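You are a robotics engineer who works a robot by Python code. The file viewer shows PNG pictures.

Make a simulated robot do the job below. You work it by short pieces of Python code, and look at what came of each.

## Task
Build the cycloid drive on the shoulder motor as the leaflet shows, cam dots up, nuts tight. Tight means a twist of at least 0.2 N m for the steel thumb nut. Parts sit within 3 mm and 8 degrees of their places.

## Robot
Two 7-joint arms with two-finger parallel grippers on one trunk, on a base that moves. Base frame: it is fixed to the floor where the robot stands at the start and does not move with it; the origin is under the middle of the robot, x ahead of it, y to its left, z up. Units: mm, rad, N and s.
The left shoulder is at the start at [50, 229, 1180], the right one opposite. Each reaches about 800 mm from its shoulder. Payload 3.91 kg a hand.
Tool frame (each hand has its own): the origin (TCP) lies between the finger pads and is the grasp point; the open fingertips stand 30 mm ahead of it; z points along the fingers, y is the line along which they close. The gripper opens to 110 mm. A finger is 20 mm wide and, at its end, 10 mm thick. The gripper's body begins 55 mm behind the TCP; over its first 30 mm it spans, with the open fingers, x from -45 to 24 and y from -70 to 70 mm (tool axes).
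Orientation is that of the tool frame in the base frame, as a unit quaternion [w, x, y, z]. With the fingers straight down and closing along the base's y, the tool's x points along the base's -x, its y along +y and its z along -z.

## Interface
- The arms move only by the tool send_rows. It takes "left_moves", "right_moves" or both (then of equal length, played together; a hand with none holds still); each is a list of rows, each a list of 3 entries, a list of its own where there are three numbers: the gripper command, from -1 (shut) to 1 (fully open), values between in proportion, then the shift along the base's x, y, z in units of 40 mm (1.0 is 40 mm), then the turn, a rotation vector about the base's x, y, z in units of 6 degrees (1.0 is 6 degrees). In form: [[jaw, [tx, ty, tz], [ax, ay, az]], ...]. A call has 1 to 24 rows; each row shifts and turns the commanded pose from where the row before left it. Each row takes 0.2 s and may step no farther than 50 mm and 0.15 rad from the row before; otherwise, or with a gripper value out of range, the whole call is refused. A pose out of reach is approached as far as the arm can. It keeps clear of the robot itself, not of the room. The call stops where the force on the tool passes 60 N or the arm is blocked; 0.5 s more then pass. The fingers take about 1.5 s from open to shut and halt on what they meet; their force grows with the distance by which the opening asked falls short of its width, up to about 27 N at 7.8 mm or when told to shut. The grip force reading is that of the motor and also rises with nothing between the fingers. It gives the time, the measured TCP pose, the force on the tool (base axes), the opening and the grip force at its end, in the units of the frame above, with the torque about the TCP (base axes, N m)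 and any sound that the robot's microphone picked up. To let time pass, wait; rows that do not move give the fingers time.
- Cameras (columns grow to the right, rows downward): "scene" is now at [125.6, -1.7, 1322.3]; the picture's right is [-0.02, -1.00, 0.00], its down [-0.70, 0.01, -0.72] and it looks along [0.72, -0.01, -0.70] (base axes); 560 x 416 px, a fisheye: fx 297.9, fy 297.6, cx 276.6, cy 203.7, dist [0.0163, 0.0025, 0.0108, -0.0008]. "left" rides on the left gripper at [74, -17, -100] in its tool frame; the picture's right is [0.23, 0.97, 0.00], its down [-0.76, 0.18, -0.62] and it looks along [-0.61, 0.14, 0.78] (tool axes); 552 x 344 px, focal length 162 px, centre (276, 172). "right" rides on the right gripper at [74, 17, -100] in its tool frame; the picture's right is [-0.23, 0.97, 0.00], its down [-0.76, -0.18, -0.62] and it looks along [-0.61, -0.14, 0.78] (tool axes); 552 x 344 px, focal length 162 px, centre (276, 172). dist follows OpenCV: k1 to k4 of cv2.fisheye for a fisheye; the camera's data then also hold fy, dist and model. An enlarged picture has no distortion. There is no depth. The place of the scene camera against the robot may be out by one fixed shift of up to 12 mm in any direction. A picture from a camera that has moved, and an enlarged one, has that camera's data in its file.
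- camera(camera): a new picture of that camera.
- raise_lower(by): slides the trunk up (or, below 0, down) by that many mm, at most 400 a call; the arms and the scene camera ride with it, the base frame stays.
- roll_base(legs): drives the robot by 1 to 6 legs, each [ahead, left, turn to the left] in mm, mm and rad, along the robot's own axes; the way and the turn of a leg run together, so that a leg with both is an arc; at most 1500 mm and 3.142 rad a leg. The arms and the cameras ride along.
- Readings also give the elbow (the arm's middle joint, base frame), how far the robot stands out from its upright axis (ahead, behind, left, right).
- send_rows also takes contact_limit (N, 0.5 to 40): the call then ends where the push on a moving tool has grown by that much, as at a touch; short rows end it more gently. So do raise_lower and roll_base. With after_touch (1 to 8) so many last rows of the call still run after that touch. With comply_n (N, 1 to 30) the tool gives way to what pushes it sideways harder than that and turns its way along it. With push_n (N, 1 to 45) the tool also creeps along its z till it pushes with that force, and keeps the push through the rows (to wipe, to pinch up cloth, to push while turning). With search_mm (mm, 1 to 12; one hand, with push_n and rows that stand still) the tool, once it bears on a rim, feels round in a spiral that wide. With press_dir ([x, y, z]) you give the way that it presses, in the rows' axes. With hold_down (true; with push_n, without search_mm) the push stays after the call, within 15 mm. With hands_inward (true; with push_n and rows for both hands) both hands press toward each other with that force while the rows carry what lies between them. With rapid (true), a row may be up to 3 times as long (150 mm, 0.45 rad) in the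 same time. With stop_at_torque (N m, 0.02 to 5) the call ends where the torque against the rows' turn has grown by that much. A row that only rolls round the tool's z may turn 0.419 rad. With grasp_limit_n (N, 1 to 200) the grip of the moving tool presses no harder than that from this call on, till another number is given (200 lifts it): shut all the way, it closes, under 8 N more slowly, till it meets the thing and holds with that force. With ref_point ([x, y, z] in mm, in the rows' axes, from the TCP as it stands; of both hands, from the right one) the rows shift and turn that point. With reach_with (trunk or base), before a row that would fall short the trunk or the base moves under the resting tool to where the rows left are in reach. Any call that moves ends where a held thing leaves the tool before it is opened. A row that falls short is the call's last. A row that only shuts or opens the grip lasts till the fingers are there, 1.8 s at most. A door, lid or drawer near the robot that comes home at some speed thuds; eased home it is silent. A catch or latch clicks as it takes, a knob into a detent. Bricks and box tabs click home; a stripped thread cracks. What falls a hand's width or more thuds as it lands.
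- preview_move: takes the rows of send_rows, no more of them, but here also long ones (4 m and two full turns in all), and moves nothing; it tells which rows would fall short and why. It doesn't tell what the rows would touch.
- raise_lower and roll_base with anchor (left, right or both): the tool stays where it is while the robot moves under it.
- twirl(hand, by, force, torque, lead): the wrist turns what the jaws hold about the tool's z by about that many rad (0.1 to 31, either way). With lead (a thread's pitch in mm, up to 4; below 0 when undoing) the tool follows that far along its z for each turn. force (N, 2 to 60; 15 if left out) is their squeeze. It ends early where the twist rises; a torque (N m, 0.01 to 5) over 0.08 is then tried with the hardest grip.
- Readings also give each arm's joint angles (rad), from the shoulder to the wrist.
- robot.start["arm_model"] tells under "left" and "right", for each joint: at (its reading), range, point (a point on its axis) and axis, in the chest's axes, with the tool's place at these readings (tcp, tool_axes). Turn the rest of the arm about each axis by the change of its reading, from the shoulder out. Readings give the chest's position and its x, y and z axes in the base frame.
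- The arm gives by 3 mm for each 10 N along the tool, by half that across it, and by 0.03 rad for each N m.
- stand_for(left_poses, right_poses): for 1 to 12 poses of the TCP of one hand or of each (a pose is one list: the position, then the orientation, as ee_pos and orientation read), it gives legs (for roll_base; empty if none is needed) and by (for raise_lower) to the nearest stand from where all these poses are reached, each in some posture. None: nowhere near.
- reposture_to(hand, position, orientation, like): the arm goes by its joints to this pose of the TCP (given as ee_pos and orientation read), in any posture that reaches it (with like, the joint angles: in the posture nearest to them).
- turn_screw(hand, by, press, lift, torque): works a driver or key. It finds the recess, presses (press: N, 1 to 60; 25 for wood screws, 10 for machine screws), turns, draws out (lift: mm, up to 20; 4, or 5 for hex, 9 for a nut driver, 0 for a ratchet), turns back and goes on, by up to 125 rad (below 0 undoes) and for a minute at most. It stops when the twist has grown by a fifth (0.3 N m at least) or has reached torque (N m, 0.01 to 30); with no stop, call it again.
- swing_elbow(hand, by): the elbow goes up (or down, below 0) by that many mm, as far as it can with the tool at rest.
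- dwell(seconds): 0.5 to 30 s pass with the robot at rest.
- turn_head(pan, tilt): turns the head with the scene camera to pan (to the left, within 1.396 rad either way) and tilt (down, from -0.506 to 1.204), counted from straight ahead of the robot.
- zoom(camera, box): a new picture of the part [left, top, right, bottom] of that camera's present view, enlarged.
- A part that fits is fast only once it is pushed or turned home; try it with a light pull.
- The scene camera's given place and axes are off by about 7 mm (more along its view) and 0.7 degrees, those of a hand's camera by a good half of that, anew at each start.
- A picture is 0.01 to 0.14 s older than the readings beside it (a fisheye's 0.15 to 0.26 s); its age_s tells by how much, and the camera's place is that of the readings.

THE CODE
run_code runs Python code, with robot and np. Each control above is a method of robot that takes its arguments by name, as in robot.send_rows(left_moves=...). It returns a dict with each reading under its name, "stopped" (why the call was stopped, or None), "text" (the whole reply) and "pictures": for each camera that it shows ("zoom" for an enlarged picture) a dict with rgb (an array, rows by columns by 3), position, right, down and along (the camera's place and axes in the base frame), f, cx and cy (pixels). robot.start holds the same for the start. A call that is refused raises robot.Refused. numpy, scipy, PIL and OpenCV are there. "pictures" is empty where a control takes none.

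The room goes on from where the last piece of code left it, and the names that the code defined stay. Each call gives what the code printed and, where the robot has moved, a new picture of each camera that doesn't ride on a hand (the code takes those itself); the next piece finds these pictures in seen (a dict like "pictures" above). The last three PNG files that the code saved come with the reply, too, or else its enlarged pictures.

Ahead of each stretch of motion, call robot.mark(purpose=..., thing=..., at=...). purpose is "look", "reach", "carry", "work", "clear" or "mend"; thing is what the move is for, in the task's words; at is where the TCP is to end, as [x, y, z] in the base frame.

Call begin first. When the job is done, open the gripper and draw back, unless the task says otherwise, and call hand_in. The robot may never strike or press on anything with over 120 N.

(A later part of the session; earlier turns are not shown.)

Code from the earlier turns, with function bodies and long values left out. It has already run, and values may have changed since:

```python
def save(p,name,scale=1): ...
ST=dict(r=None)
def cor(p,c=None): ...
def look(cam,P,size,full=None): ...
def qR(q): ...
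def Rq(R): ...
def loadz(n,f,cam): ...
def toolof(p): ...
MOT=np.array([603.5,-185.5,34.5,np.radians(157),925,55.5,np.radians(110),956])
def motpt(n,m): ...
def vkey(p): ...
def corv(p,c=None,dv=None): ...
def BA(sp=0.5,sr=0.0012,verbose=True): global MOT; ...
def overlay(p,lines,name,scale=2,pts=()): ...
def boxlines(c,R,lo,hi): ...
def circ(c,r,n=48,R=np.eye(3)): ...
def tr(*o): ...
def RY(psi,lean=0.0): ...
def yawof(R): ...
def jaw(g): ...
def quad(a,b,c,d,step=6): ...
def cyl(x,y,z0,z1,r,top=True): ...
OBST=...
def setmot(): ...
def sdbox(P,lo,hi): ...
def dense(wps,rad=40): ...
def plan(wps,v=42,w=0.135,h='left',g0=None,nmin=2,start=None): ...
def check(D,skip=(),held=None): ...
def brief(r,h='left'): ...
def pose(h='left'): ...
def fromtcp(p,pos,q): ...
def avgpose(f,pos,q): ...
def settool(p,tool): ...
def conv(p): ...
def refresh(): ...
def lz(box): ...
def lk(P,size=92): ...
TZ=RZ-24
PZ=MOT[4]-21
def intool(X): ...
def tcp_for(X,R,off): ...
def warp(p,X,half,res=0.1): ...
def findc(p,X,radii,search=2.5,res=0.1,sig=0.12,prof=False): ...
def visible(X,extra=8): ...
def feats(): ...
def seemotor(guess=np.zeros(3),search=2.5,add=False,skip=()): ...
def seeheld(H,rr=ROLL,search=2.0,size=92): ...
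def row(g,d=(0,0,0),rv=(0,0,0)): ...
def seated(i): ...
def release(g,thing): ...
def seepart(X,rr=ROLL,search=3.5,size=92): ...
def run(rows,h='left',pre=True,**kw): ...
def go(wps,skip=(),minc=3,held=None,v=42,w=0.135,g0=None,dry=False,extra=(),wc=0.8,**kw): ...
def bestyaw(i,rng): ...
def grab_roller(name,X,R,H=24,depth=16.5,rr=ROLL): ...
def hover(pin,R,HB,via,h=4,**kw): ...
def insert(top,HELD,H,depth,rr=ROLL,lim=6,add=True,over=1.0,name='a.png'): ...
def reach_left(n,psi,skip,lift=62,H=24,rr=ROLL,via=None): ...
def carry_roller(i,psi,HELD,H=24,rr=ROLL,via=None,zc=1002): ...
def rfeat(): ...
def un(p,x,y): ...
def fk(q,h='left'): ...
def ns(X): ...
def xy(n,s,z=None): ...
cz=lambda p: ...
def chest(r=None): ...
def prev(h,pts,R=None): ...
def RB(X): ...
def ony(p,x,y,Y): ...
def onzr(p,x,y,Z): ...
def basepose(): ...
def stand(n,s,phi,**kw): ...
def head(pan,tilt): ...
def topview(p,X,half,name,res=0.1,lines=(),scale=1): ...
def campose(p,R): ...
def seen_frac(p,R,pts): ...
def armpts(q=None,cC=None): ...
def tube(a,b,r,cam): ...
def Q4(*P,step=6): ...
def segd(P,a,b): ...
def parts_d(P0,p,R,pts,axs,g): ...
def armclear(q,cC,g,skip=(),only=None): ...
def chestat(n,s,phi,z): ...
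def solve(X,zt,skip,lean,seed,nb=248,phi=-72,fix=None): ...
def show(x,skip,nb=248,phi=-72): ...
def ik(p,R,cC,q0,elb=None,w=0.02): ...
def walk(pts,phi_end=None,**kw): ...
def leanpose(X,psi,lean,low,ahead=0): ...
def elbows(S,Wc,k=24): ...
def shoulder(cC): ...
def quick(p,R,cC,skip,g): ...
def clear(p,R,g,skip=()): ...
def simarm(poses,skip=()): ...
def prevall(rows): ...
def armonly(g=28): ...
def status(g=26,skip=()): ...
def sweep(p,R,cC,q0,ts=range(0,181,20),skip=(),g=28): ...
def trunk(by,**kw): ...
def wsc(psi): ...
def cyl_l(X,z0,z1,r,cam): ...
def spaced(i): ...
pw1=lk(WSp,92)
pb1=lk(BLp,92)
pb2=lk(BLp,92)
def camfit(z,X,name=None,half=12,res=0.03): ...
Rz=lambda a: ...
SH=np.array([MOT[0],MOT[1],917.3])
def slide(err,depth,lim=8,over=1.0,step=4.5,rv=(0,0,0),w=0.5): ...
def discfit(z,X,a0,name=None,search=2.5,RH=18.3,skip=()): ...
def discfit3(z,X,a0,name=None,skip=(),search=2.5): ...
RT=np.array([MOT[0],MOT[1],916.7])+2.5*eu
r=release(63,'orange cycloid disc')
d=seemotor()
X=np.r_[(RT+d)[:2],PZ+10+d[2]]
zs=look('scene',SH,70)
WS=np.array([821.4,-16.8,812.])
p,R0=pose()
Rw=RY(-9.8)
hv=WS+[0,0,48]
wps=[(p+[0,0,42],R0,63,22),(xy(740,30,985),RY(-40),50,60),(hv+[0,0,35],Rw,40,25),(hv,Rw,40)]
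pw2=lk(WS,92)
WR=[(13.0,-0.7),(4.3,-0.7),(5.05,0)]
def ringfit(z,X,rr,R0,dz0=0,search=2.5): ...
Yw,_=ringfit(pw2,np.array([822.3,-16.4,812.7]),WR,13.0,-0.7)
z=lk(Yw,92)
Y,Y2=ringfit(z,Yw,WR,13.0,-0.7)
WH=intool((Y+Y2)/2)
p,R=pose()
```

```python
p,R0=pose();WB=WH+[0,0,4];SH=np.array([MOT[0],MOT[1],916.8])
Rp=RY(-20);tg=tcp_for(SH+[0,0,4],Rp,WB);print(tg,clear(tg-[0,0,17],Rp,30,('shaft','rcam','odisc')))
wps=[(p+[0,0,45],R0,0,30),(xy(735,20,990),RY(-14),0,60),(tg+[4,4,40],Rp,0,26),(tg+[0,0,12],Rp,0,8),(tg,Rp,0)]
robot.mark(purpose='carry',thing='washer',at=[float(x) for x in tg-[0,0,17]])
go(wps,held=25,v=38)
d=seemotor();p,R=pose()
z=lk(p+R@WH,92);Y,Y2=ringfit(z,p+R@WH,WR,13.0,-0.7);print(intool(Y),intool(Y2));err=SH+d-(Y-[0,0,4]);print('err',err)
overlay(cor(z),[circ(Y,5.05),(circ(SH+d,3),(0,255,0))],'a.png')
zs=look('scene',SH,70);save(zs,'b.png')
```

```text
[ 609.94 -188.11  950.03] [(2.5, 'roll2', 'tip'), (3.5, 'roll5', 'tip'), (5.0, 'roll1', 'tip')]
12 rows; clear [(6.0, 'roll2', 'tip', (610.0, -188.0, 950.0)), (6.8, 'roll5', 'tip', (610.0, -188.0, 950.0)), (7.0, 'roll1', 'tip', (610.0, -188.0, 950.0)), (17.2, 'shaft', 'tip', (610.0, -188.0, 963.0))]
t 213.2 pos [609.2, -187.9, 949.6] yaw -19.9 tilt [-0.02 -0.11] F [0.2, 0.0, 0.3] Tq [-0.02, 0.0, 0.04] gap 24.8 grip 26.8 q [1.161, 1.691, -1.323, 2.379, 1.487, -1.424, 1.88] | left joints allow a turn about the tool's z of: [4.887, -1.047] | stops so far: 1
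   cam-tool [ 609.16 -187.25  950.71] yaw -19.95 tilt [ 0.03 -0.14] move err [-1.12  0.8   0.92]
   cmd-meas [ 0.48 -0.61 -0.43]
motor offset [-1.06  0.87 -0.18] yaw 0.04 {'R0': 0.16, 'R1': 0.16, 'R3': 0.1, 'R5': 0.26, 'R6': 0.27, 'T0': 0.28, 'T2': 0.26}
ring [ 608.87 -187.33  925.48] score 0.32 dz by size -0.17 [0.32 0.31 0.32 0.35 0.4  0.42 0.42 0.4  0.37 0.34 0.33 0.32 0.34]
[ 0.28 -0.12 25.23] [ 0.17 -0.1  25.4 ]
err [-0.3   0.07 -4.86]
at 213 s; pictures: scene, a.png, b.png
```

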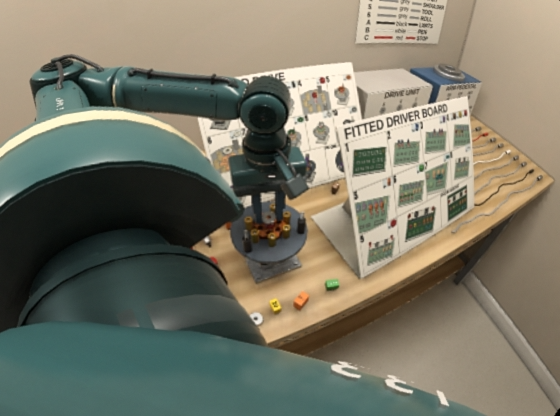

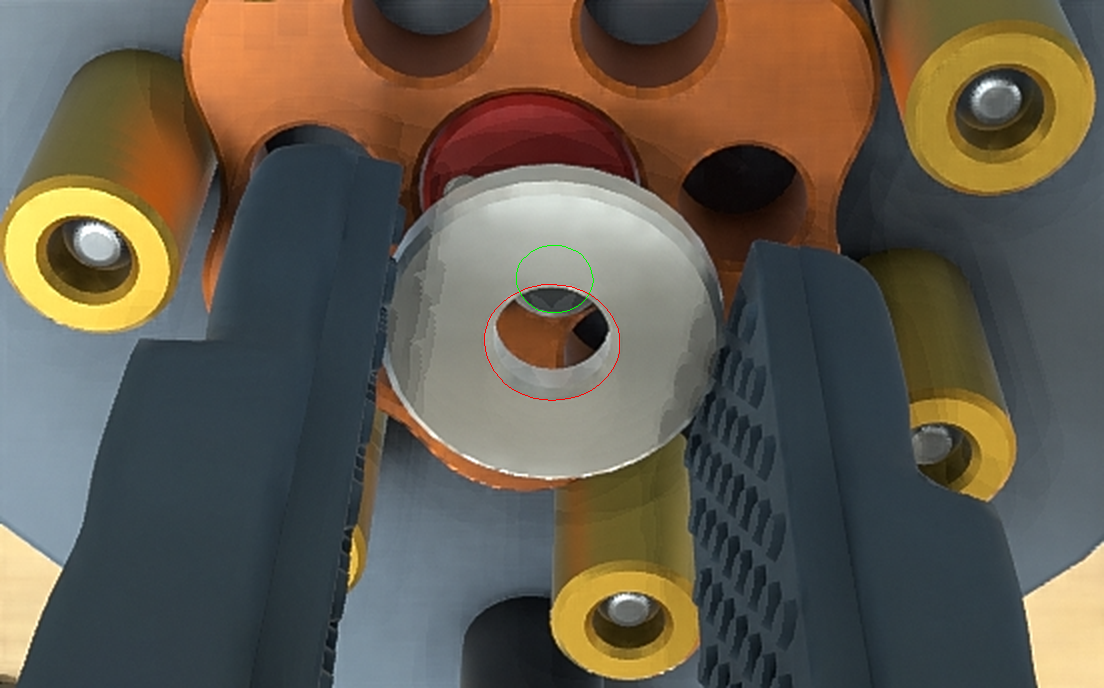

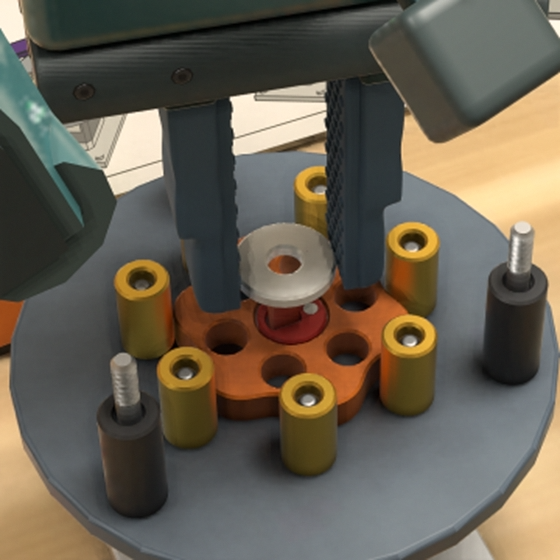

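```python
r=slide(err,12.8,lim=8,over=0,step=3.5)
d=seemotor();p,R=pose();left=(p+R@WB)[2]-(PZ+10+d[2]);print('above cam',left)
if left<3.5 and not r['stopped']:
    release(29.5,'washer')
z=lk(SH,110);overlay(cor(z),[circ(np.r_[(SH+d)[:2],PZ+14+d[2]-0.7],13)],'a.png')
zs=look('scene',SH,70);save(zs,'b.png')
```

```text
applied [-0.54  0.38 -4.64]
t 214.8 pos [609.9, -189.7, 933.2] yaw -19.9 tilt [ 0.11 -0.02] F [2.5, 0.1, 0.9] Tq [0.0, -0.12, 0.0] gap 24.8 grip 26.4 q [1.122, 1.676, -1.356, 2.37, 1.431, -1.379, 1.897] | left joints allow a turn about the tool's z of: [4.887, -1.047] | stops so far: 1
   cam-tool [ 609.59 -188.73  934.14] yaw -19.92 tilt [ 0.19 -0.05] move err [ 0.97 -1.86  0.87]
   cmd-meas [-0.49  1.25 -1.3 ]
motor offset [-0.04 -0.67  0.45] yaw 0.03 {'R0': 0.15, 'R1': 0.11, 'R3': 0.09, 'R5': 0.18, 'R6': 0.32, 'T0': 0.37, 'T2': 0.21}
above cam 1.7091922857626969
t 215.3 pos [607.7, -188.9, 931.0] yaw -19.9 tilt [ 0.11 -0.02] F [-0.9, -0.7, -0.3] Tq [0.01, -0.02, 0.03] gap 30.2 grip 0.2 q [1.122, 1.676, -1.356, 2.374, 1.429, -1.379, 1.899] | left_mean force: [1.2, 0.04, 0.39] | left joints allow a turn about the tool's z of: [4.887, -1.047] | stops so far: 1
   cam-tool [ 608.29 -188.33  932.61] yaw -19.91 tilt [0.22 0.03] move err [-1.3   0.4  -1.53]
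   cmd-meas [0.57 0.59 0.16]
at 215 s; pictures: scene, a.png, b.png
```

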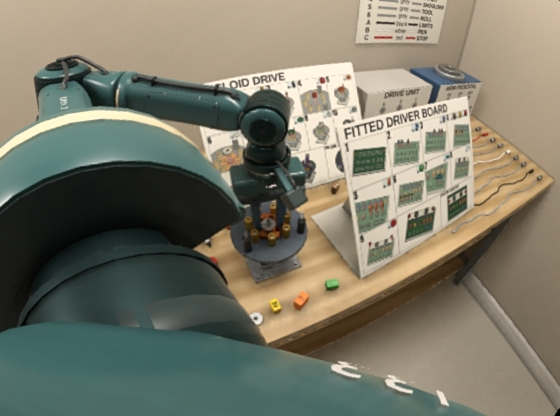

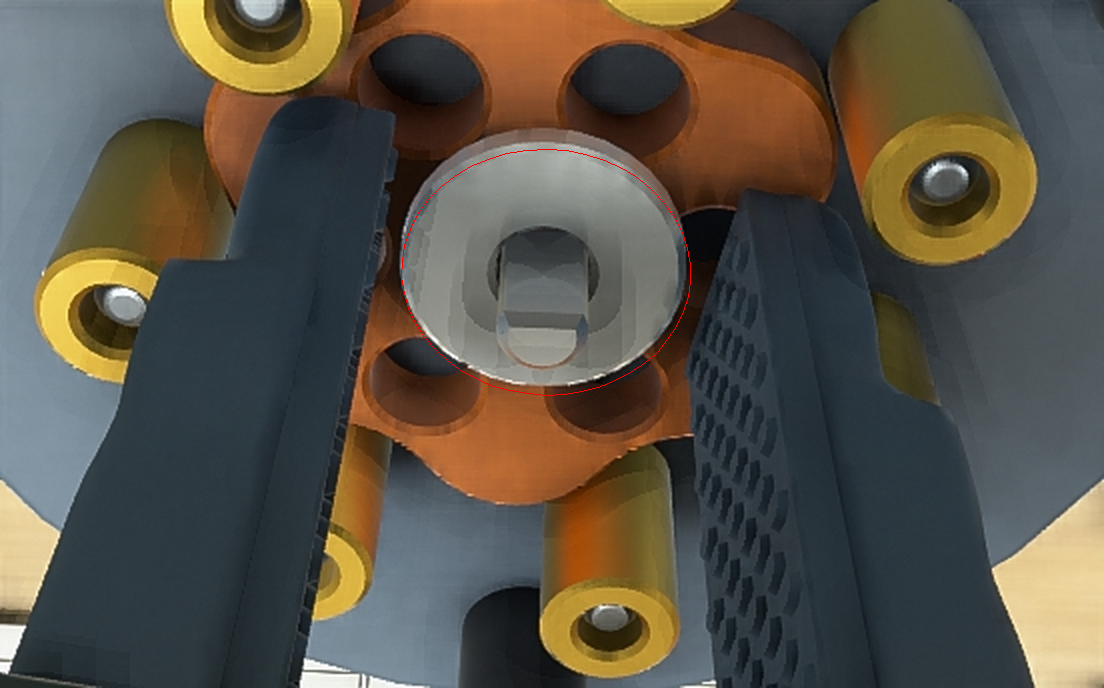

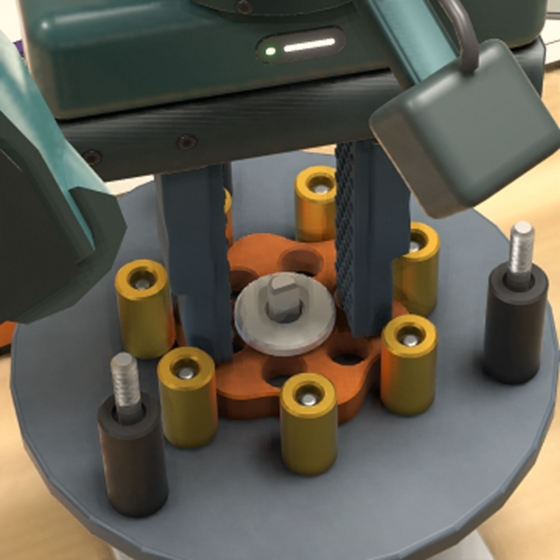

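```python
CAMR=[(9.0,-0.7),(8.3,0)]
for zz in(pb1,pb2):
    try: Ob,Hb,Db,ab=camfit(zz,np.array([968.7,-342.6,809.7]),'a.png')
    except Exception as e: print(e)
print(ns(Ob));OBST['washer']=cyl(MOT[0],MOT[1],PZ+13,PZ+14,13)
cL=(chest()[0]-[0,0,110],chest()[1])
for psi in(78,80.2,83,86):
  for ln in(-50,-55,-60):
    p_,R_=leanpose(Ob,psi,ln,TZ+1.5,1.5)
    print(psi,ln,ns(p_),clear(p_,R_,28,('blue',)),round(np.linalg.norm(p_-R_[:,2]*190-shoulder(cL))))
p_,R_=leanpose(Ob,81,-55,TZ+1.5,1.5);sweep(p_,R_,cL,np.array([1.3,1.5,-1.8,0.8,1.0,-1.3,1.5]),ts=(0,30,60,90))
```

```text
outer [ 968.54 -342.08  809.7 ] 0.34 hole [ 966.13 -342.65  809.7 ] 0.28 ecc 2.48 dot r 5.33 area 12.4 dir 13.6 (outer 13.7)
outer [ 968.98 -342.68  809.7 ] 0.39 hole [ 966.54 -343.27  809.7 ] 0.34 ecc 2.51 dot r 5.30 area 11.8 dir 13.9 (outer 14.1)
[1013.17 -172.75  809.7 ]
78 -50 [1013.75 -157.71  828.13] [(4.6, 'wall', 'body'), (10.1, 'strut', 'body'), (15.1, 'cycfoot', 'tip')] 591
78 -55 [1013.83 -155.42  826.58] [(4.6, 'wall', 'body'), (9.9, 'strut', 'body'), (14.2, 'cycfoot', 'fing')] 592
78 -60 [1013.92 -153.28  824.84] [(4.3, 'wall', 'body'), (9.9, 'cycfoot', 'body'), (9.9, 'strut', 'body')] 594
80.2 -50 [1013.17 -157.7   828.13] [(7.1, 'strut', 'body'), (8.8, 'wall', 'body'), (14.7, 'cycfoot', 'fing')] 585
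80.2 -55 [1013.17 -155.41  826.58] [(6.7, 'strut', 'body'), (8.8, 'wall', 'body'), (13.6, 'cycfoot', 'fing')] 585
80.2 -60 [1013.17 -153.27  824.84] [(6.7, 'strut', 'body'), (8.8, 'wall', 'body'), (9.4, 'cycfoot', 'body')] 587
83 -50 [1012.43 -157.71  828.13] [(3.1, 'strut', 'body'), (11.0, 'wall', 'body'), (14.2, 'cycfoot', 'fing')] 577
83 -55 [1012.32 -155.43  826.58] [(2.6, 'strut', 'body'), (11.3, 'wall', 'body'), (13.0, 'cycfoot', 'fing')] 577
83 -60 [1012.22 -153.29  824.84] [(2.5, 'strut', 'body'), (9.5, 'cycfoot', 'body'), (11.7, 'wall', 'body')] 579
86 -50 [1011.65 -157.77  828.13] [(-0.2, 'strut', 'body'), (13.6, 'wall', 'body'), (14.0, 'cycfoot', 'fing')] 569
86 -55 [1011.42 -155.5   826.58] [(-1.2, 'strut', 'body'), (12.6, 'cycfoot', 'fing'), (14.1, 'wall', 'body')] 569
86 -60 [1011.2  -153.37  824.84] [(-1.4, 'strut', 'body'), (9.7, 'cycfoot', 'body'), (14.7, 'wall', 'body')] 570
  t 0 d 583 [ 0.63  1.46 -1.02  0.74  2.85 -0.91  1.61] err 0.1 elbow [ 760.  138. 1028.] margin 0.01 fore 54
  t 30 d 583 [ 0.62  1.46 -1.02  0.74  2.85 -0.91  1.61] err 0.1 elbow [ 760.  138. 1028.] margin 0.01 fore 54
  t 60 d 583 [ 0.62  1.46 -1.02  0.74  2.85 -0.91  1.61] err 0.0 elbow [ 760.  138. 1028.] margin 0.01 fore 54
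  t 90 d 583 [ 0.17  1.36 -0.25  0.74  2.46 -0.97  1.75] err 0.0 elbow [754. 144. 998.] margin 0.41 fore 58
at 215 s; pictures: a.png
```

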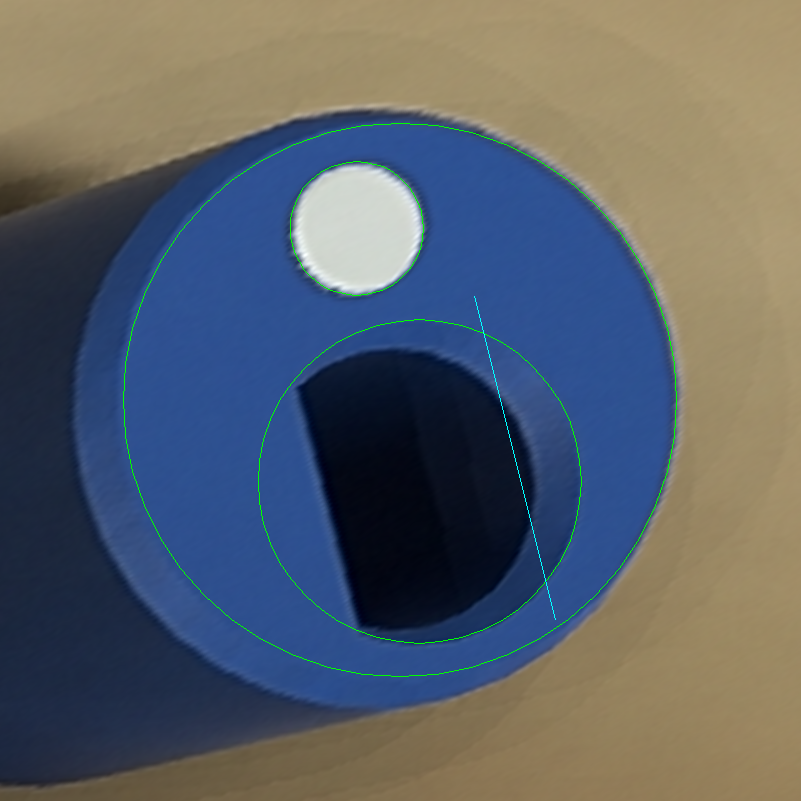

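```python
Ob=np.array([968.9,-342.6,809.7])
for dz in(70,110):
  cL=(chest()[0]-[0,0,dz],chest()[1])
  for ln in(-35,-42,-48):
    p_,R_=leanpose(Ob,80,ln,TZ+1.5,1.0)
    print(dz,ln,ns(p_),clear(p_,R_,28,('blue',)))
    sweep(p_,R_,cL,np.array([1.3,1.5,-1.8,0.8,1.0,-1.3,1.5]),ts=(45,90))
```

```text
70 -35 [1013.1  -164.67  831.49] [(8.6, 'wall', 'body'), (11.2, 'strut', 'body'), (15.1, 'cycfoot', 'tip')]
  t 45 d 596 [ 1.53  1.28 -2.26  0.57  2.85 -0.97  1.78] err 0.0 elbow [ 760.   73. 1086.] margin 0.01 fore -9
  t 90 d 596 [ 0.84  1.29 -0.91  0.57  2.09 -1.09  1.96] err 0.0 elbow [ 757.   90. 1044.] margin 0.54 fore -1
70 -42 [1013.12 -161.04  830.17] [(8.5, 'strut', 'body'), (8.6, 'wall', 'body'), (15.1, 'cycfoot', 'tip')]
  t 45 d 594 [ 1.31  1.35 -1.92  0.61  2.85 -0.94  1.69] err 0.0 elbow [ 761.   94. 1074.] margin 0.01 fore 13
  t 90 d 594 [ 0.63  1.31 -0.71  0.61  2.22 -1.04  1.86] err 0.0 elbow [ 756.  107. 1036.] margin 0.57 fore 20
70 -48 [1013.13 -158.08  828.69] [(7.5, 'strut', 'body'), (8.5, 'wall', 'body'), (15.1, 'cycfoot', 'tip')]
  t 45 d 594 [ 0.97  1.37 -1.48  0.61  2.85 -0.94  1.62] err 0.0 elbow [ 760.  107. 1059.] margin 0.01 fore 30
  t 90 d 594 [ 0.48  1.3  -0.57  0.61  2.34 -1.01  1.76] err 0.0 elbow [ 754.  116. 1028.] margin 0.52 fore 35
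110 -35 [1013.1  -164.67  831.49] [(8.6, 'wall', 'body'), (11.2, 'strut', 'body'), (15.1, 'cycfoot', 'tip')]
  t 45 d 590 [ 1.88  1.31 -2.56  0.66  2.81 -0.98  1.84] err 0.0 elbow [ 762.   84. 1074.] margin 0.01 fore -5
  t 90 d 590 [ 0.95  1.36 -1.    0.66  2.07 -1.12  2.04] err 0.0 elbow [ 761.  103. 1024.] margin 0.63 fore 6
110 -42 [1013.12 -161.04  830.17] [(8.5, 'strut', 'body'), (8.6, 'wall', 'body'), (15.1, 'cycfoot', 'tip')]
  t 45 d 587 [ 1.78  1.39 -2.38  0.7   2.85 -0.94  1.75] err 0.0 elbow [ 763.  105. 1063.] margin 0.01 fore 18
  t 90 d 587 [ 0.66  1.38 -0.72  0.7   2.2  -1.06  1.95] err 0.0 elbow [ 759.  120. 1016.] margin 0.67 fore 26
110 -48 [1013.13 -158.08  828.69] [(7.5, 'strut', 'body'), (8.5, 'wall', 'body'), (15.1, 'cycfoot', 'tip')]
  t 45 d 585 [ 1.43  1.45 -1.94  0.72  2.85 -0.93  1.68] err 0.0 elbow [ 763.  121. 1048.] margin 0.01 fore 36
  t 90 d 585 [ 0.42  1.38 -0.49  0.72  2.31 -1.02  1.85] err 0.0 elbow [ 758.  132. 1008.] margin 0.55 fore 42
at 215 s; pictures: none, as the robot has not moved
```

```python
pB,RB=leanpose(Ob,80.0,-50,TZ+1.5,1.0);print(ns(pB))
p,R0=pose();ent=xy(1008,75,990)
wps=[(p+[0,0,60],R0,30,25),(xy(800,110,1010),RY(32,-26),30,80),(xy(960,100,998),RB,30,40),(ent,RB,30)]
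rows,_,D=plan(wps,g0=30);print(len(rows),check(D,('shaft','washer','rcam','odisc')))
rows2,_,D2=plan([(pB+[0,0,110+25],RB,30),(pB+[0,0,110],RB,30)],start=(ent,RB),g0=30)
print(prevall(rows+rows2))
```

```text
[1013.13 -157.13  828.13]
19 [(2.8, 'roll5', 'tip', (608.0, -188.0, 933.0)), (3.4, 'roll2', 'tip', (608.0, -188.0, 933.0)), (4.0, 'roll1', 'tip', (608.0, -188.0, 933.0)), (13.7, 'wall', 'body', (1006.0, -98.0, 990.0))]
every row is in reach
at 215 s; pictures: scene
```

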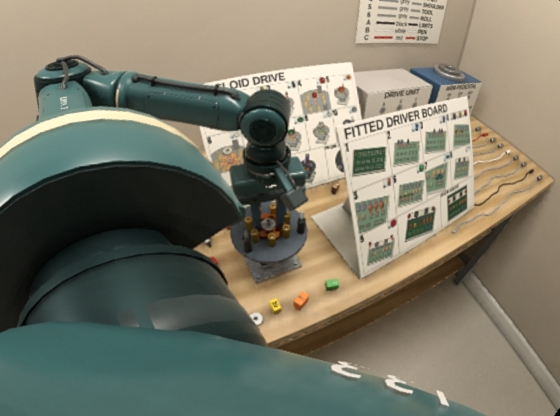

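```python
ent=xy(1003,75,990)
wps=[(p+[0,0,60],R0,30,25),(xy(800,110,1010),RY(32,-26),30,80),(xy(960,100,998),RB,30,40),(ent,RB,30)]
robot.mark(purpose='reach',thing='blue cam',at=[float(x) for x in pB])
go(wps,skip=('shaft','washer','rcam','odisc'),g0=30,minc=2)
status(30)
trunk(-110);status(30)
f=cor(ST['f']);L=[np.array([xy(1077,s,TZ) for s in np.linspace(-300,100,20)]),(np.array([xy(964,-105,804),xy(905,-105,1008)]),(0,0,255)),(np.array([xy(788,-23,800),xy(932,-23,1065)]),(0,0,255)),circ(Ob,9)]
overlay(f,L,'a.png')
z=lk(xy(990,-120,850),200);overlay(cor(z),L,'b.png')
```

```text
19 rows; clear [(2.8, 'roll2', 'tip', (609.0, -188.0, 933.0)), (3.3, 'roll5', 'tip', (609.0, -188.0, 936.0)), (4.0, 'roll1', 'tip', (609.0, -188.0, 933.0)), (18.7, 'wall', 'body', (1001.0, -97.0, 990.0))]
t 220.1 pos [1000.1, -95.9, 988.9] yaw 80.1 tilt [ -7.57 -43.38] F [-0.3, 0.8, 0.3] Tq [0.01, 0.02, -0.01] gap 30.2 grip 0.1 q [1.724, 2.021, -1.82, 0.93, 2.466, -1.279, 1.648] | left joints allow a turn about the tool's z of: [4.712, -1.396] | stops so far: 1
   cam-tool [1000.9   -95.33  989.18] yaw 80.04 tilt [ -7.67 -43.34] move err [ 0.23  1.95 -0.69]
   cmd-meas [ 0.24 -0.95  0.6 ]
   elbow [ 709.77  284.87 1147.8 ] chest [ 219.5   111.08 1171.  ] tcp [1002.52   76.42  989.18] [(19.7, 'wall', 'body'), (106.5, 'cyc', 'tip'), (131.5, 'tray', 'tip')]
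   arm [(41, 'wall', 'wrist'), (133, 'cyc', 'wrist')]
t 222.1 pos [1000.5, -95.5, 880.0] yaw 79.8 tilt [ -7.8  -43.22] F [0.3, 0.4, -0.1] Tq [0.01, 0.03, 0.02] gap 30.2 grip 0.1 q [1.738, 2.021, -1.827, 0.929, 2.457, -1.283, 1.648] | stops so far: 1 chest z 1062.7 [446.0, 295.0, 835.0, 590.0]
   elbow [ 711.51  284.76 1039.2 ] chest [ 218.43  110.8  1062.7 ] tcp [1002.55   76.54  879.9 ] [(21.0, 'wall', 'body'), (22.1, 'tray', 'tip'), (33.0, 'bdrv', 'tip')]
   arm [(41, 'wall', 'wrist'), (64, 'tray', 'wrist')]
at 222 s; pictures: scene, a.png, b.png
```

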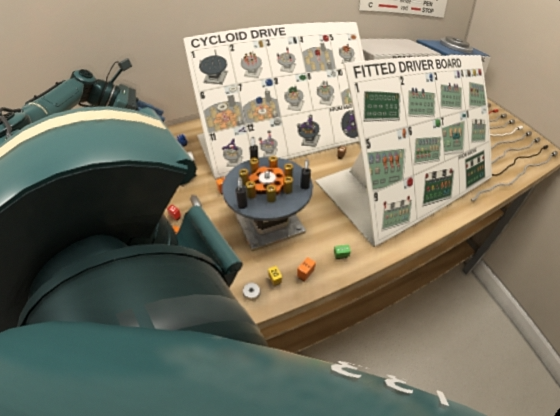

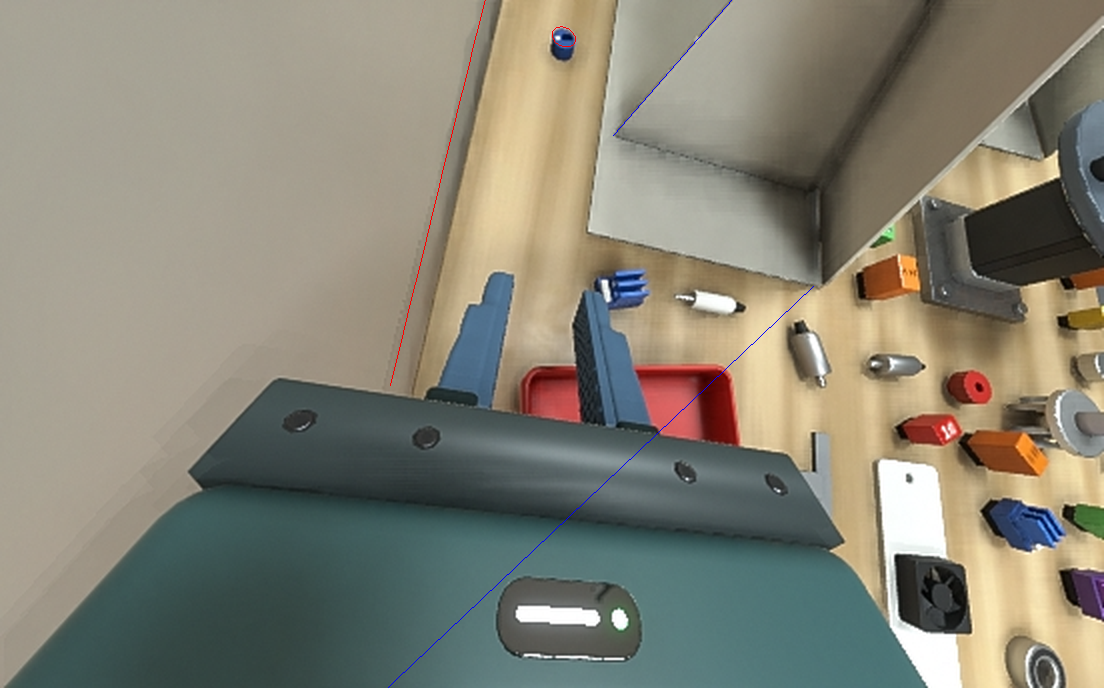

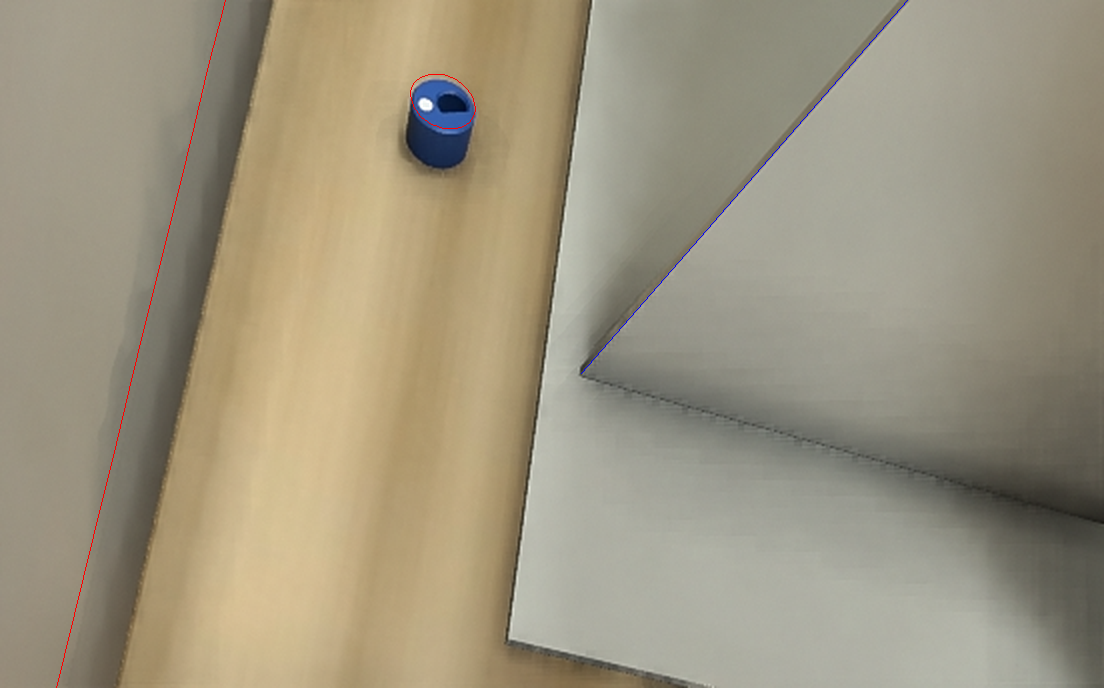

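```python
hv=pB+xy(-3,4,22)
wps=[(xy(1008,-30,872),RB,30,60),(hv,RB,30)]
go(wps,skip=('blue',),dry=True,g0=30,v=26)
go(wps,skip=('blue',),g0=30,v=26,minc=7)
status(30,('blue',))
pb3=lk(Ob,92);Ob3,Hb,Db,ab=camfit(pb3,Ob,'a.png')
Y,Y2=ringfit(pb3,Ob3,CAMR,9.0,-0.7,0.5)
overlay(cor(ST['f']),L,'b.png')
```

```text
11 rows; clear [(11.6, 'strut', 'body', (969.0, -323.0, 850.0)), (11.6, 'wall', 'body', (970.0, -321.0, 851.0)), (22.2, 'cycfoot', 'tip', (969.0, -323.0, 850.0)), (23.5, 'tray', 'tip', (1001.0, -95.0, 880.0))]
every row is in reach
11 rows; clear [(11.6, 'strut', 'body', (969.0, -323.0, 850.0)), (11.6, 'wall', 'body', (970.0, -321.0, 851.0)), (22.2, 'cycfoot', 'tip', (969.0, -323.0, 850.0)), (23.5, 'tray', 'tip', (1001.0, -95.0, 880.0))]
t 224.6 pos [968.4, -323.6, 849.4] yaw 79.9 tilt [ -7.78 -43.35] F [-0.8, -0.1, 0.3] Tq [0.0, -0.01, -0.01] gap 30.2 grip 0.0 q [1.7, 1.515, -2.14, 0.82, 2.812, -0.909, 1.716] | left joints allow a turn about the tool's z of: [4.712, -1.222] | stops so far: 1
   cam-tool [ 967.9  -323.28  849.51] yaw 79.93 tilt [ -7.75 -43.32] move err [-1.43 -0.45 -0.61]
   cmd-meas [1.   0.31 0.43]
   elbow [ 764.01  137.14 1059.6 ] chest [ 218.43  110.8  1062.7 ] tcp [1008.8  -153.82  849.51] [(8.6, 'strut', 'body'), (14.0, 'wall', 'body'), (20.0, 'cycfoot', 'tip')]
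   arm [(35, 'wall', 'wrist'), (37, 'strut', 'wrist')]
outer [ 969.18 -341.56  809.7 ] 0.43 hole [ 966.74 -342.19  809.7 ] 0.36 ecc 2.52 dot r 5.25 area 11.5 dir 14.2 (outer 14.1)
ring [ 969.18 -341.56  809.7 ] score 0.43 dz by size -0.48 [0.39 0.41 0.43 0.44 0.45 0.45 0.45 0.44 0.43 0.41 0.4  0.38 0.36]
at 225 s; pictures: scene, a.png, b.png
```

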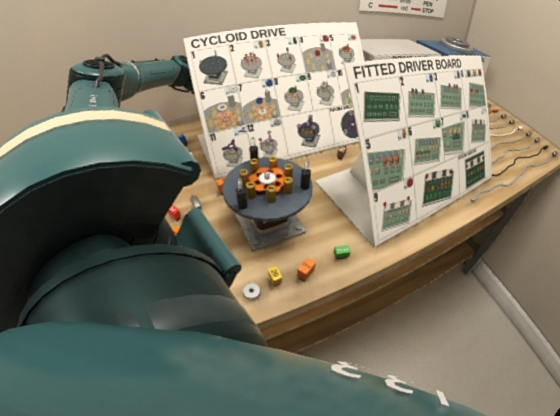

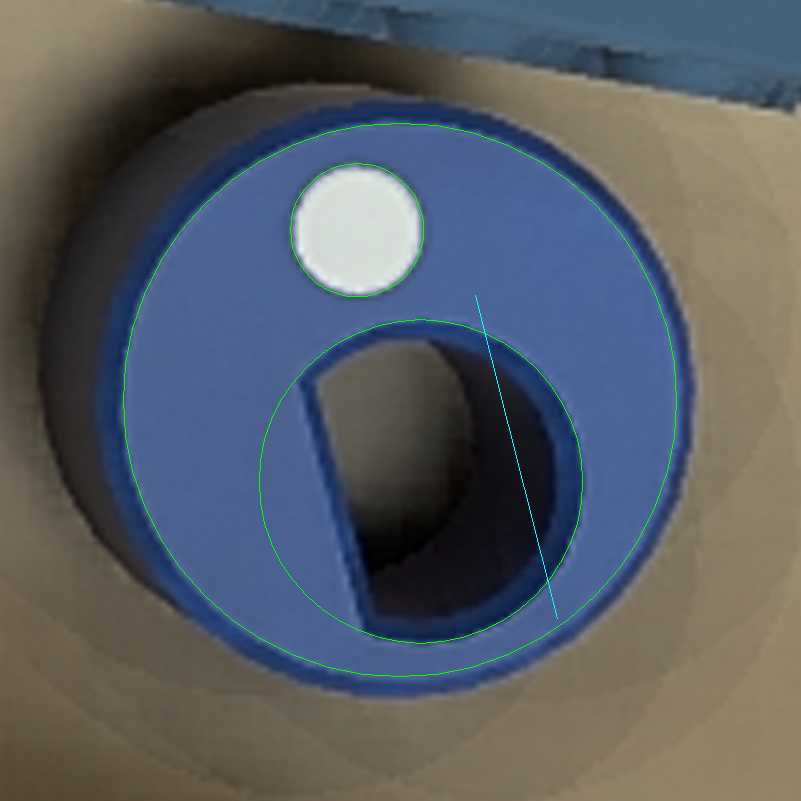

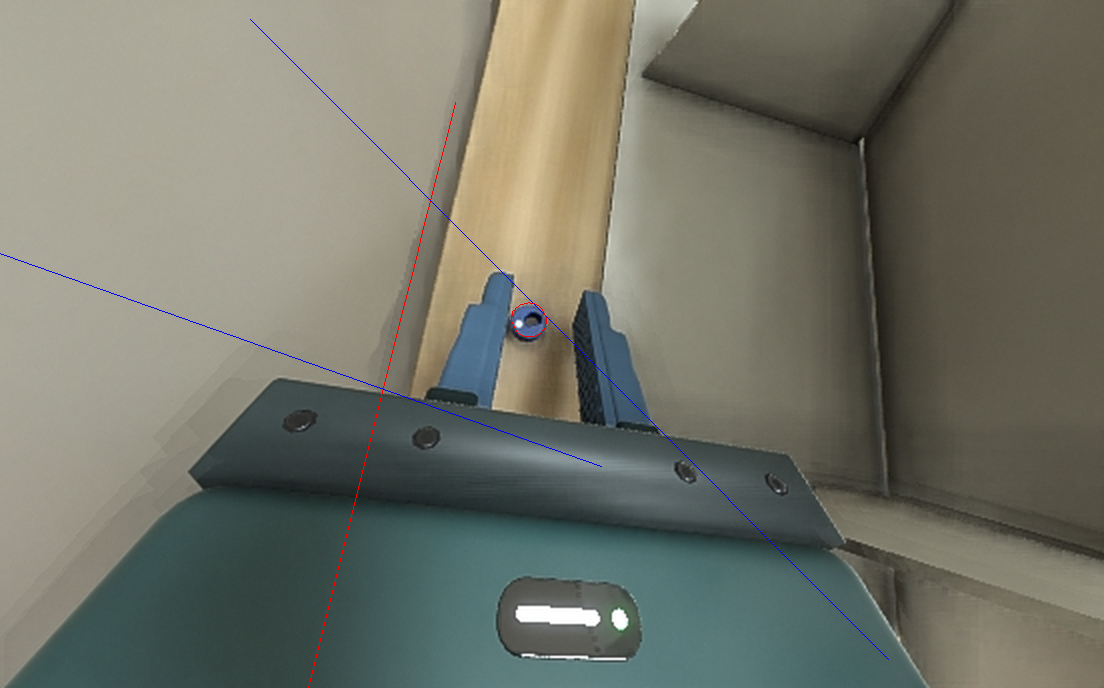

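```python
pB,RB=leanpose(Ob3,80.0,-50,TZ+1.0,0.7);print(ns(pB))
r=go([(pB+[0,0,10],RB,30,6),(pB,RB,28)],skip=('blue',),v=5,wc=0.5,g0=30,contact_limit=6)
p,R=pose();print('corner above table',(p+R@[-10,0,30])[2]-TZ,'to cam',intool(Ob3))
z=lk(Ob3,92);O_,H_,D_,a_=camfit(z,Ob3,None);Y,Y2=ringfit(z,O_,CAMR,9.0,-0.7,0.5);overlay(cor(z),[],'a.png')
```

```text
[1013.23 -155.76  827.63]
6 rows; clear [(7.7, 'strut', 'body', (972.0, -326.0, 828.0)), (8.4, 'wall', 'body', (972.0, -326.0, 832.0)), (14.5, 'cycfoot', 'fing', (972.0, -326.0, 828.0))]
t 226.4 pos [971.8, -327.7, 827.4] yaw 80.0 tilt [ -7.46 -43.05] F [-0.7, 0.6, 0.0] Tq [0.01, 0.03, -0.01] gap 27.8 grip 0.1 q [1.314, 1.461, -1.815, 0.731, 2.88, -0.922, 1.651] | left joints allow a turn about the tool's z of: [4.712, -1.222] | stops so far: 1
   cam-tool [ 971.82 -325.98  827.89] yaw 80.02 tilt [ -7.49 -43.06] move err [0.39 0.13 0.48]
   cmd-meas [ 0.43  0.13 -0.04]
corner above table 1.1852737223642862 to cam [-3.66 -0.06 23.82]
outer [ 968.34 -341.92  809.7 ] 0.42 hole [ 965.94 -342.59  809.7 ] 0.37 ecc 2.50 dot r 5.32 area 11.6 dir 14.6 (outer 14.1)
ring [ 968.34 -341.92  809.7 ] score 0.42 dz by size -0.08 [0.42 0.4  0.4  0.4  0.43 0.44 0.45 0.45 0.45 0.43 0.42 0.39 0.37]
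at 226 s; pictures: scene, a.png
```

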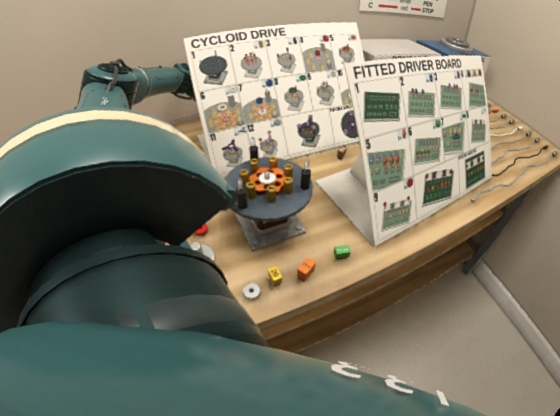

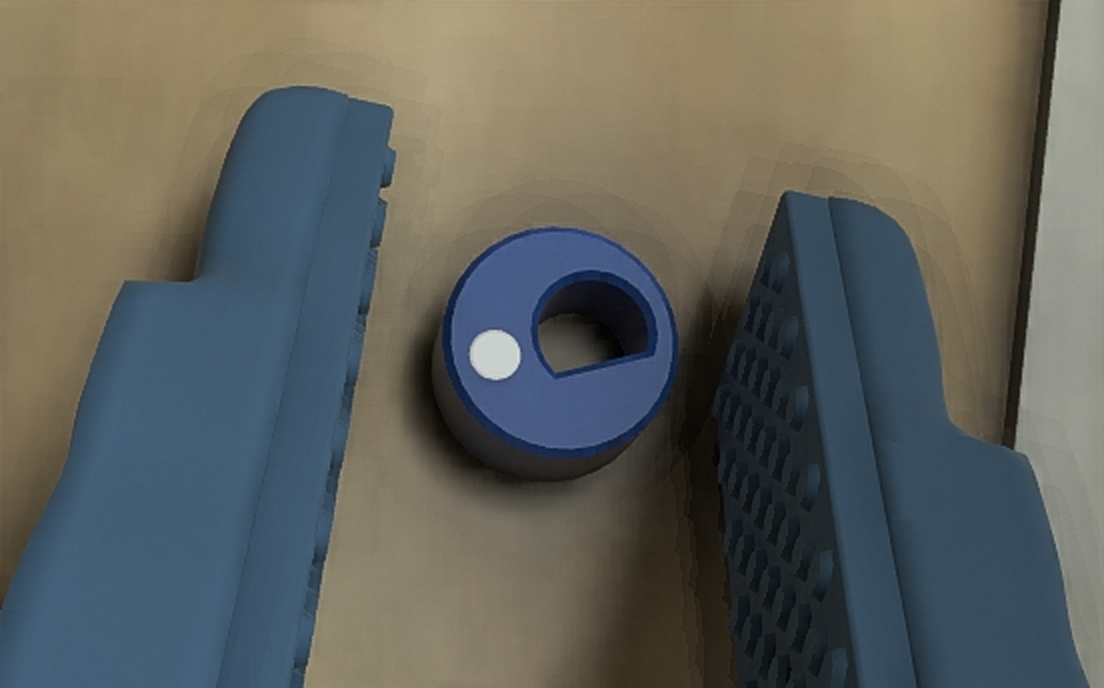

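```python
run([row(-1)],pre=False);OBST.pop('blue',None);ST['held']=([-18,-10,14],[6,10,36])
z=lk(O_,92);O2,Hc2,Dt2,ang2=camfit(z,O_,'a.png');Y,Y2=ringfit(z,O2,CAMR,9.0,-0.7,0.5);p,R=pose()
CH=intool(Hc2);CO=intool(O2);CU=R.T@np.array([0,0,1.]);print(CH,CO,CU);Rgrab=R.copy()
overlay(cor(z),[],'b.png')
Rp=Rz(80.4-ang2)@R;CB=CH-10*CU;tgP=tcp_for([MOT[0],MOT[1],PZ+14],Rp,CB);print(tgP,clear(tgP,Rp,24,('shaft','washer')))
cB=chestat(208,200,-45,1173)
for dz in(0,16,70): sweep(tgP+[0,0,dz],Rp,cB,np.array([1.3,0.8,-1.5,1.8,1.5,-1.3,1.5]),ts=(30,60,90))
```

```text
t 227.2 pos [971.8, -327.7, 827.4] yaw 80.0 tilt [ -7.46 -43.05] F [-0.6, 0.6, -0.2] Tq [0.01, 0.0, 0.0] gap 16.9 grip 27.0 q [1.316, 1.461, -1.817, 0.731, 2.88, -0.922, 1.651] | left_mean force: [0.38, -0.07, 0.13] | left joints allow a turn about the tool's z of: [4.712, -1.222] | stops so far: 1
   cam-tool [ 971.82 -325.98  827.89] yaw 80.02 tilt [ -7.49 -43.07] move err [ 0. -0.  0.]
   cmd-meas [ 0.3   0.09 -0.03]
outer [ 969.02 -342.    809.7 ] 0.36 hole [ 966.65 -342.63  809.7 ] 0.36 ecc 2.45 dot r 5.33 area 11.6 dir 14.3 (outer 14.0)
ring [ 969.02 -342.    809.7 ] score 0.36 dz by size -0.32 [0.34 0.33 0.33 0.34 0.35 0.36 0.36 0.36 0.35 0.34 0.33 0.31 0.3 ]
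[-2.7   2.24 24.95] [-3.37  0.02 24.17] [ 0.76 -0.   -0.65]
[ 596.51 -176.66  934.94] [(2.8, 'T0', 'fing'), (4.6, 'roll2', 'tip'), (4.7, 'roll6', 'fing')]
  t 30 d 368 [ 0.53  0.2  -0.86  1.98  2.85  1.85  1.08] err 0.4 elbow [556. 241. 915.] margin 0.01 fore 227
  t 60 d 368 [ 0.53  0.2  -0.86  1.98  2.85  1.85  1.08] err 0.4 elbow [556. 241. 915.] margin 0.01 fore 227
  t 90 d 368 [ 0.53  0.2  -0.86  1.98  2.85  1.84  1.08] err 0.3 elbow [556. 241. 915.] margin 0.01 fore 227
  t 30 d 363 [ 0.55  0.18 -0.84  2.    2.85  1.88  1.04] err 0.4 elbow [556. 233. 918.] margin 0.01 fore 231
  t 60 d 363 [ 0.55  0.18 -0.84  2.    2.85  1.88  1.04] err 0.4 elbow [556. 233. 918.] margin 0.01 fore 231
  t 90 d 363 [ 0.55  0.18 -0.84  2.    2.85  1.88  1.04] err 0.3 elbow [556. 233. 918.] margin 0.01 fore 231
  t 30 d 352 [ 0.62  0.1  -0.76  2.04  2.84  2.    0.9 ] err 0.9 elbow [553. 203. 929.] margin 0.01 fore 247
  t 60 d 352 [ 0.62  0.1  -0.76  2.04  2.84  2.    0.91] err 1.2 elbow [554. 203. 930.] margin 0.01 fore 247
  t 90 d 352 [ 0.62  0.1  -0.76  2.04  2.84  2.    0.91] err 1.1 elbow [554. 203. 930.] margin 0.01 fore 248
at 227 s; pictures: scene, a.png, b.png
```

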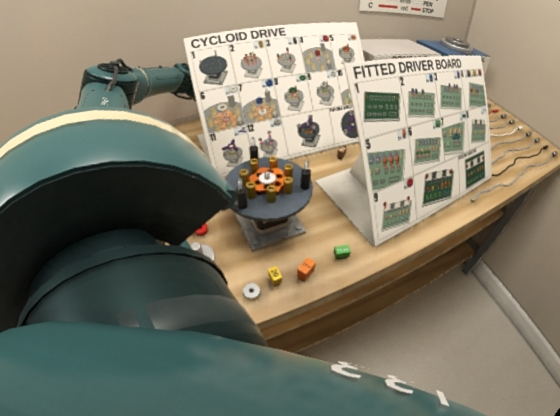

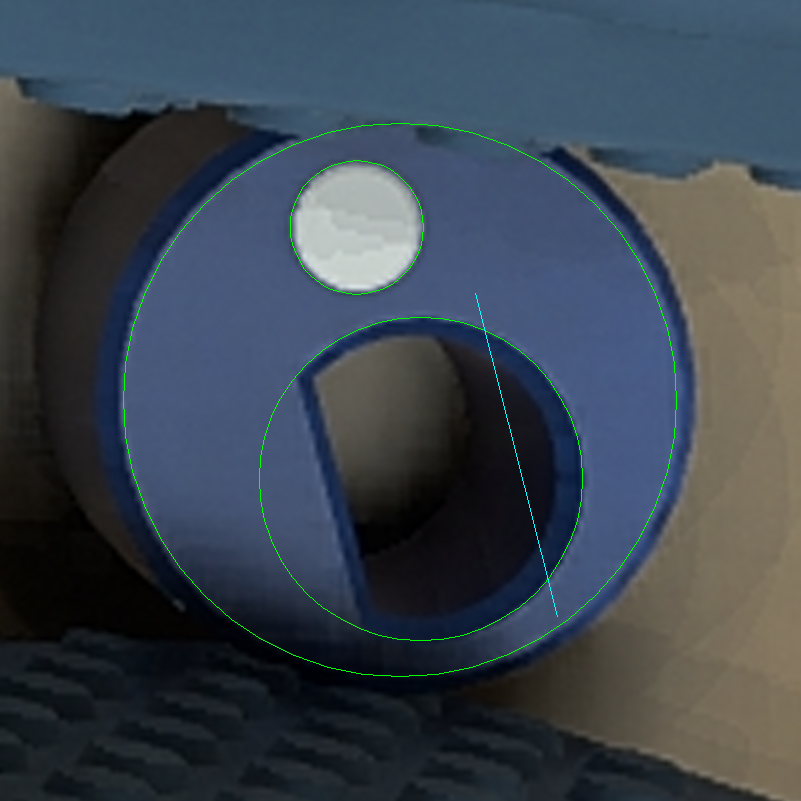

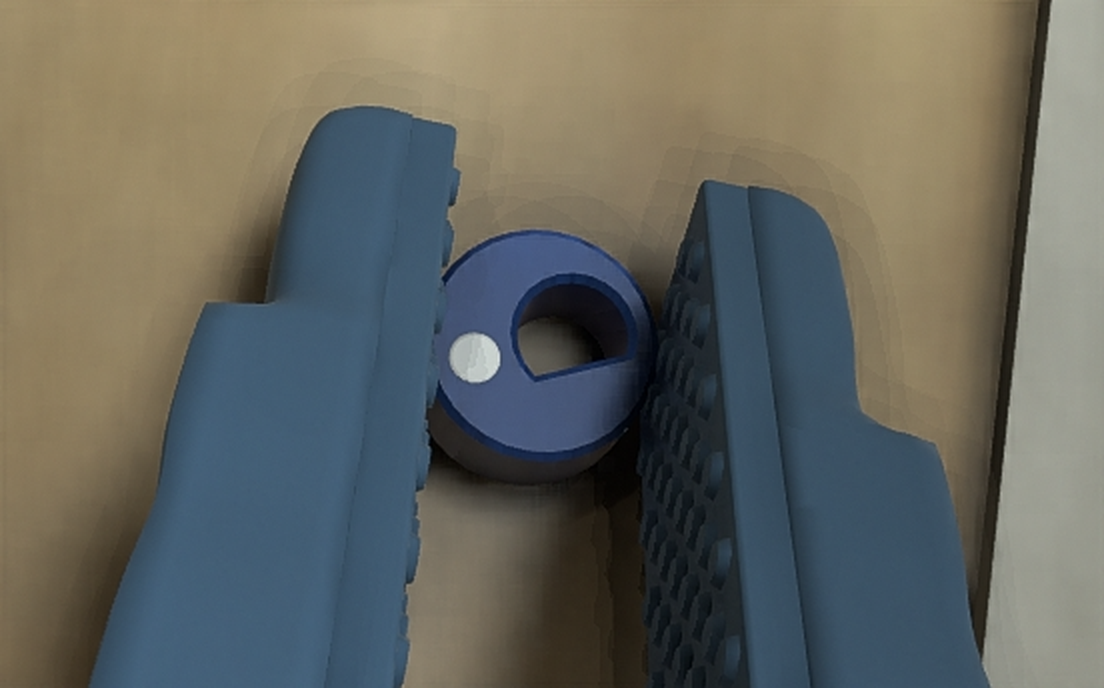

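```python
def iks(p,R,cC,ts=(0,30,60,90),inits=None):
    S=shoulder(cC);Wc=p-R[:,2]*190;out=[]
    for t,el in [e for e in elbows(S,Wc) if e[0] in ts]:
        sols=[]
        for q5,q6,q7 in inits or[(0.5,-1.4,-1.5),(0.5,-1.4,2.5),(1.5,-1.4,0.5)]:
            q,e=ik(p,R,cC,np.array([1.3,0.8,-1.3,1.8,q5,q6,q7]),el,w=0.05);pe=armpts(q,cC)[2][3]
            if e<0.6 and not any(np.abs(q-s).max()<0.1 for s in sols): sols.append(q);print('  t',t,'d %.0f'%np.linalg.norm(Wc-S),q,'elbow',np.round(pe),'off %.0f'%np.linalg.norm(pe-el));out.append(q)
    return out
for st in[(208,200,-45,1173),(150,200,-30,1173),(100,100,-45,1173),(60,60,-45,1173)]:
    cB=chestat(*st);print(st,shoulder(cB));iks(tgP+[0,0,10],Rp,cB,ts=(0,30,60))
```

```text
(208, 200, -45, 1173) [ 454.95  252.82 1173.  ]
  t 0 d 365 [ 2.16 -0.09 -2.56  1.99  1.04 -1.08 -0.54] elbow [ 577.   13. 1329.] off 110
  t 30 d 365 [ 2.12 -0.04 -2.52  1.99  1.02 -1.13 -0.57] elbow [ 592.   17. 1321.] off 0
  t 60 d 365 [ 1.82  0.27 -2.19  1.99  0.81 -1.48 -0.85] elbow [ 680.   48. 1235.] off 0
(150, 200, -30, 1173) [ 366.85  315.48 1173.  ]
  t 0 d 439 [ 2.1  -0.25 -2.56  1.67  1.06 -0.85 -0.79] elbow [ 513.   78. 1310.] off 82
  t 30 d 439 [ 2.05 -0.17 -2.48  1.67  1.02 -0.93 -0.85] elbow [ 537.   88. 1298.] off 0
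  t 60 d 439 [ 1.76  0.08 -2.13  1.67  0.8  -1.24 -1.12] elbow [ 608.  126. 1222.] off 0
(100, 100, -45, 1173) [ 331.51  172.67 1173.  ]
  t 30 d 323 [ 2.05  0.6  -2.56  2.16  0.61 -1.19 -0.86] elbow [ 606.   73. 1280.] off 83
  t 60 d 323 [ 1.91  0.74 -2.37  2.16  0.57 -1.29 -1.01] elbow [ 626.  100. 1240.] off 0
(60, 60, -45, 1173) [ 285.28  140.06 1173.  ]
  t 30 d 321 [ 2.05  0.86 -2.56  2.17  0.5  -1.14 -1.04] elbow [ 583.  112. 1255.] off 115
  t 60 d 321 [ 1.99  0.91 -2.48  2.17  0.49 -1.17 -1.11] elbow [ 588.  123. 1240.] off 0
at 227 s; pictures: none, as the robot has not moved
```

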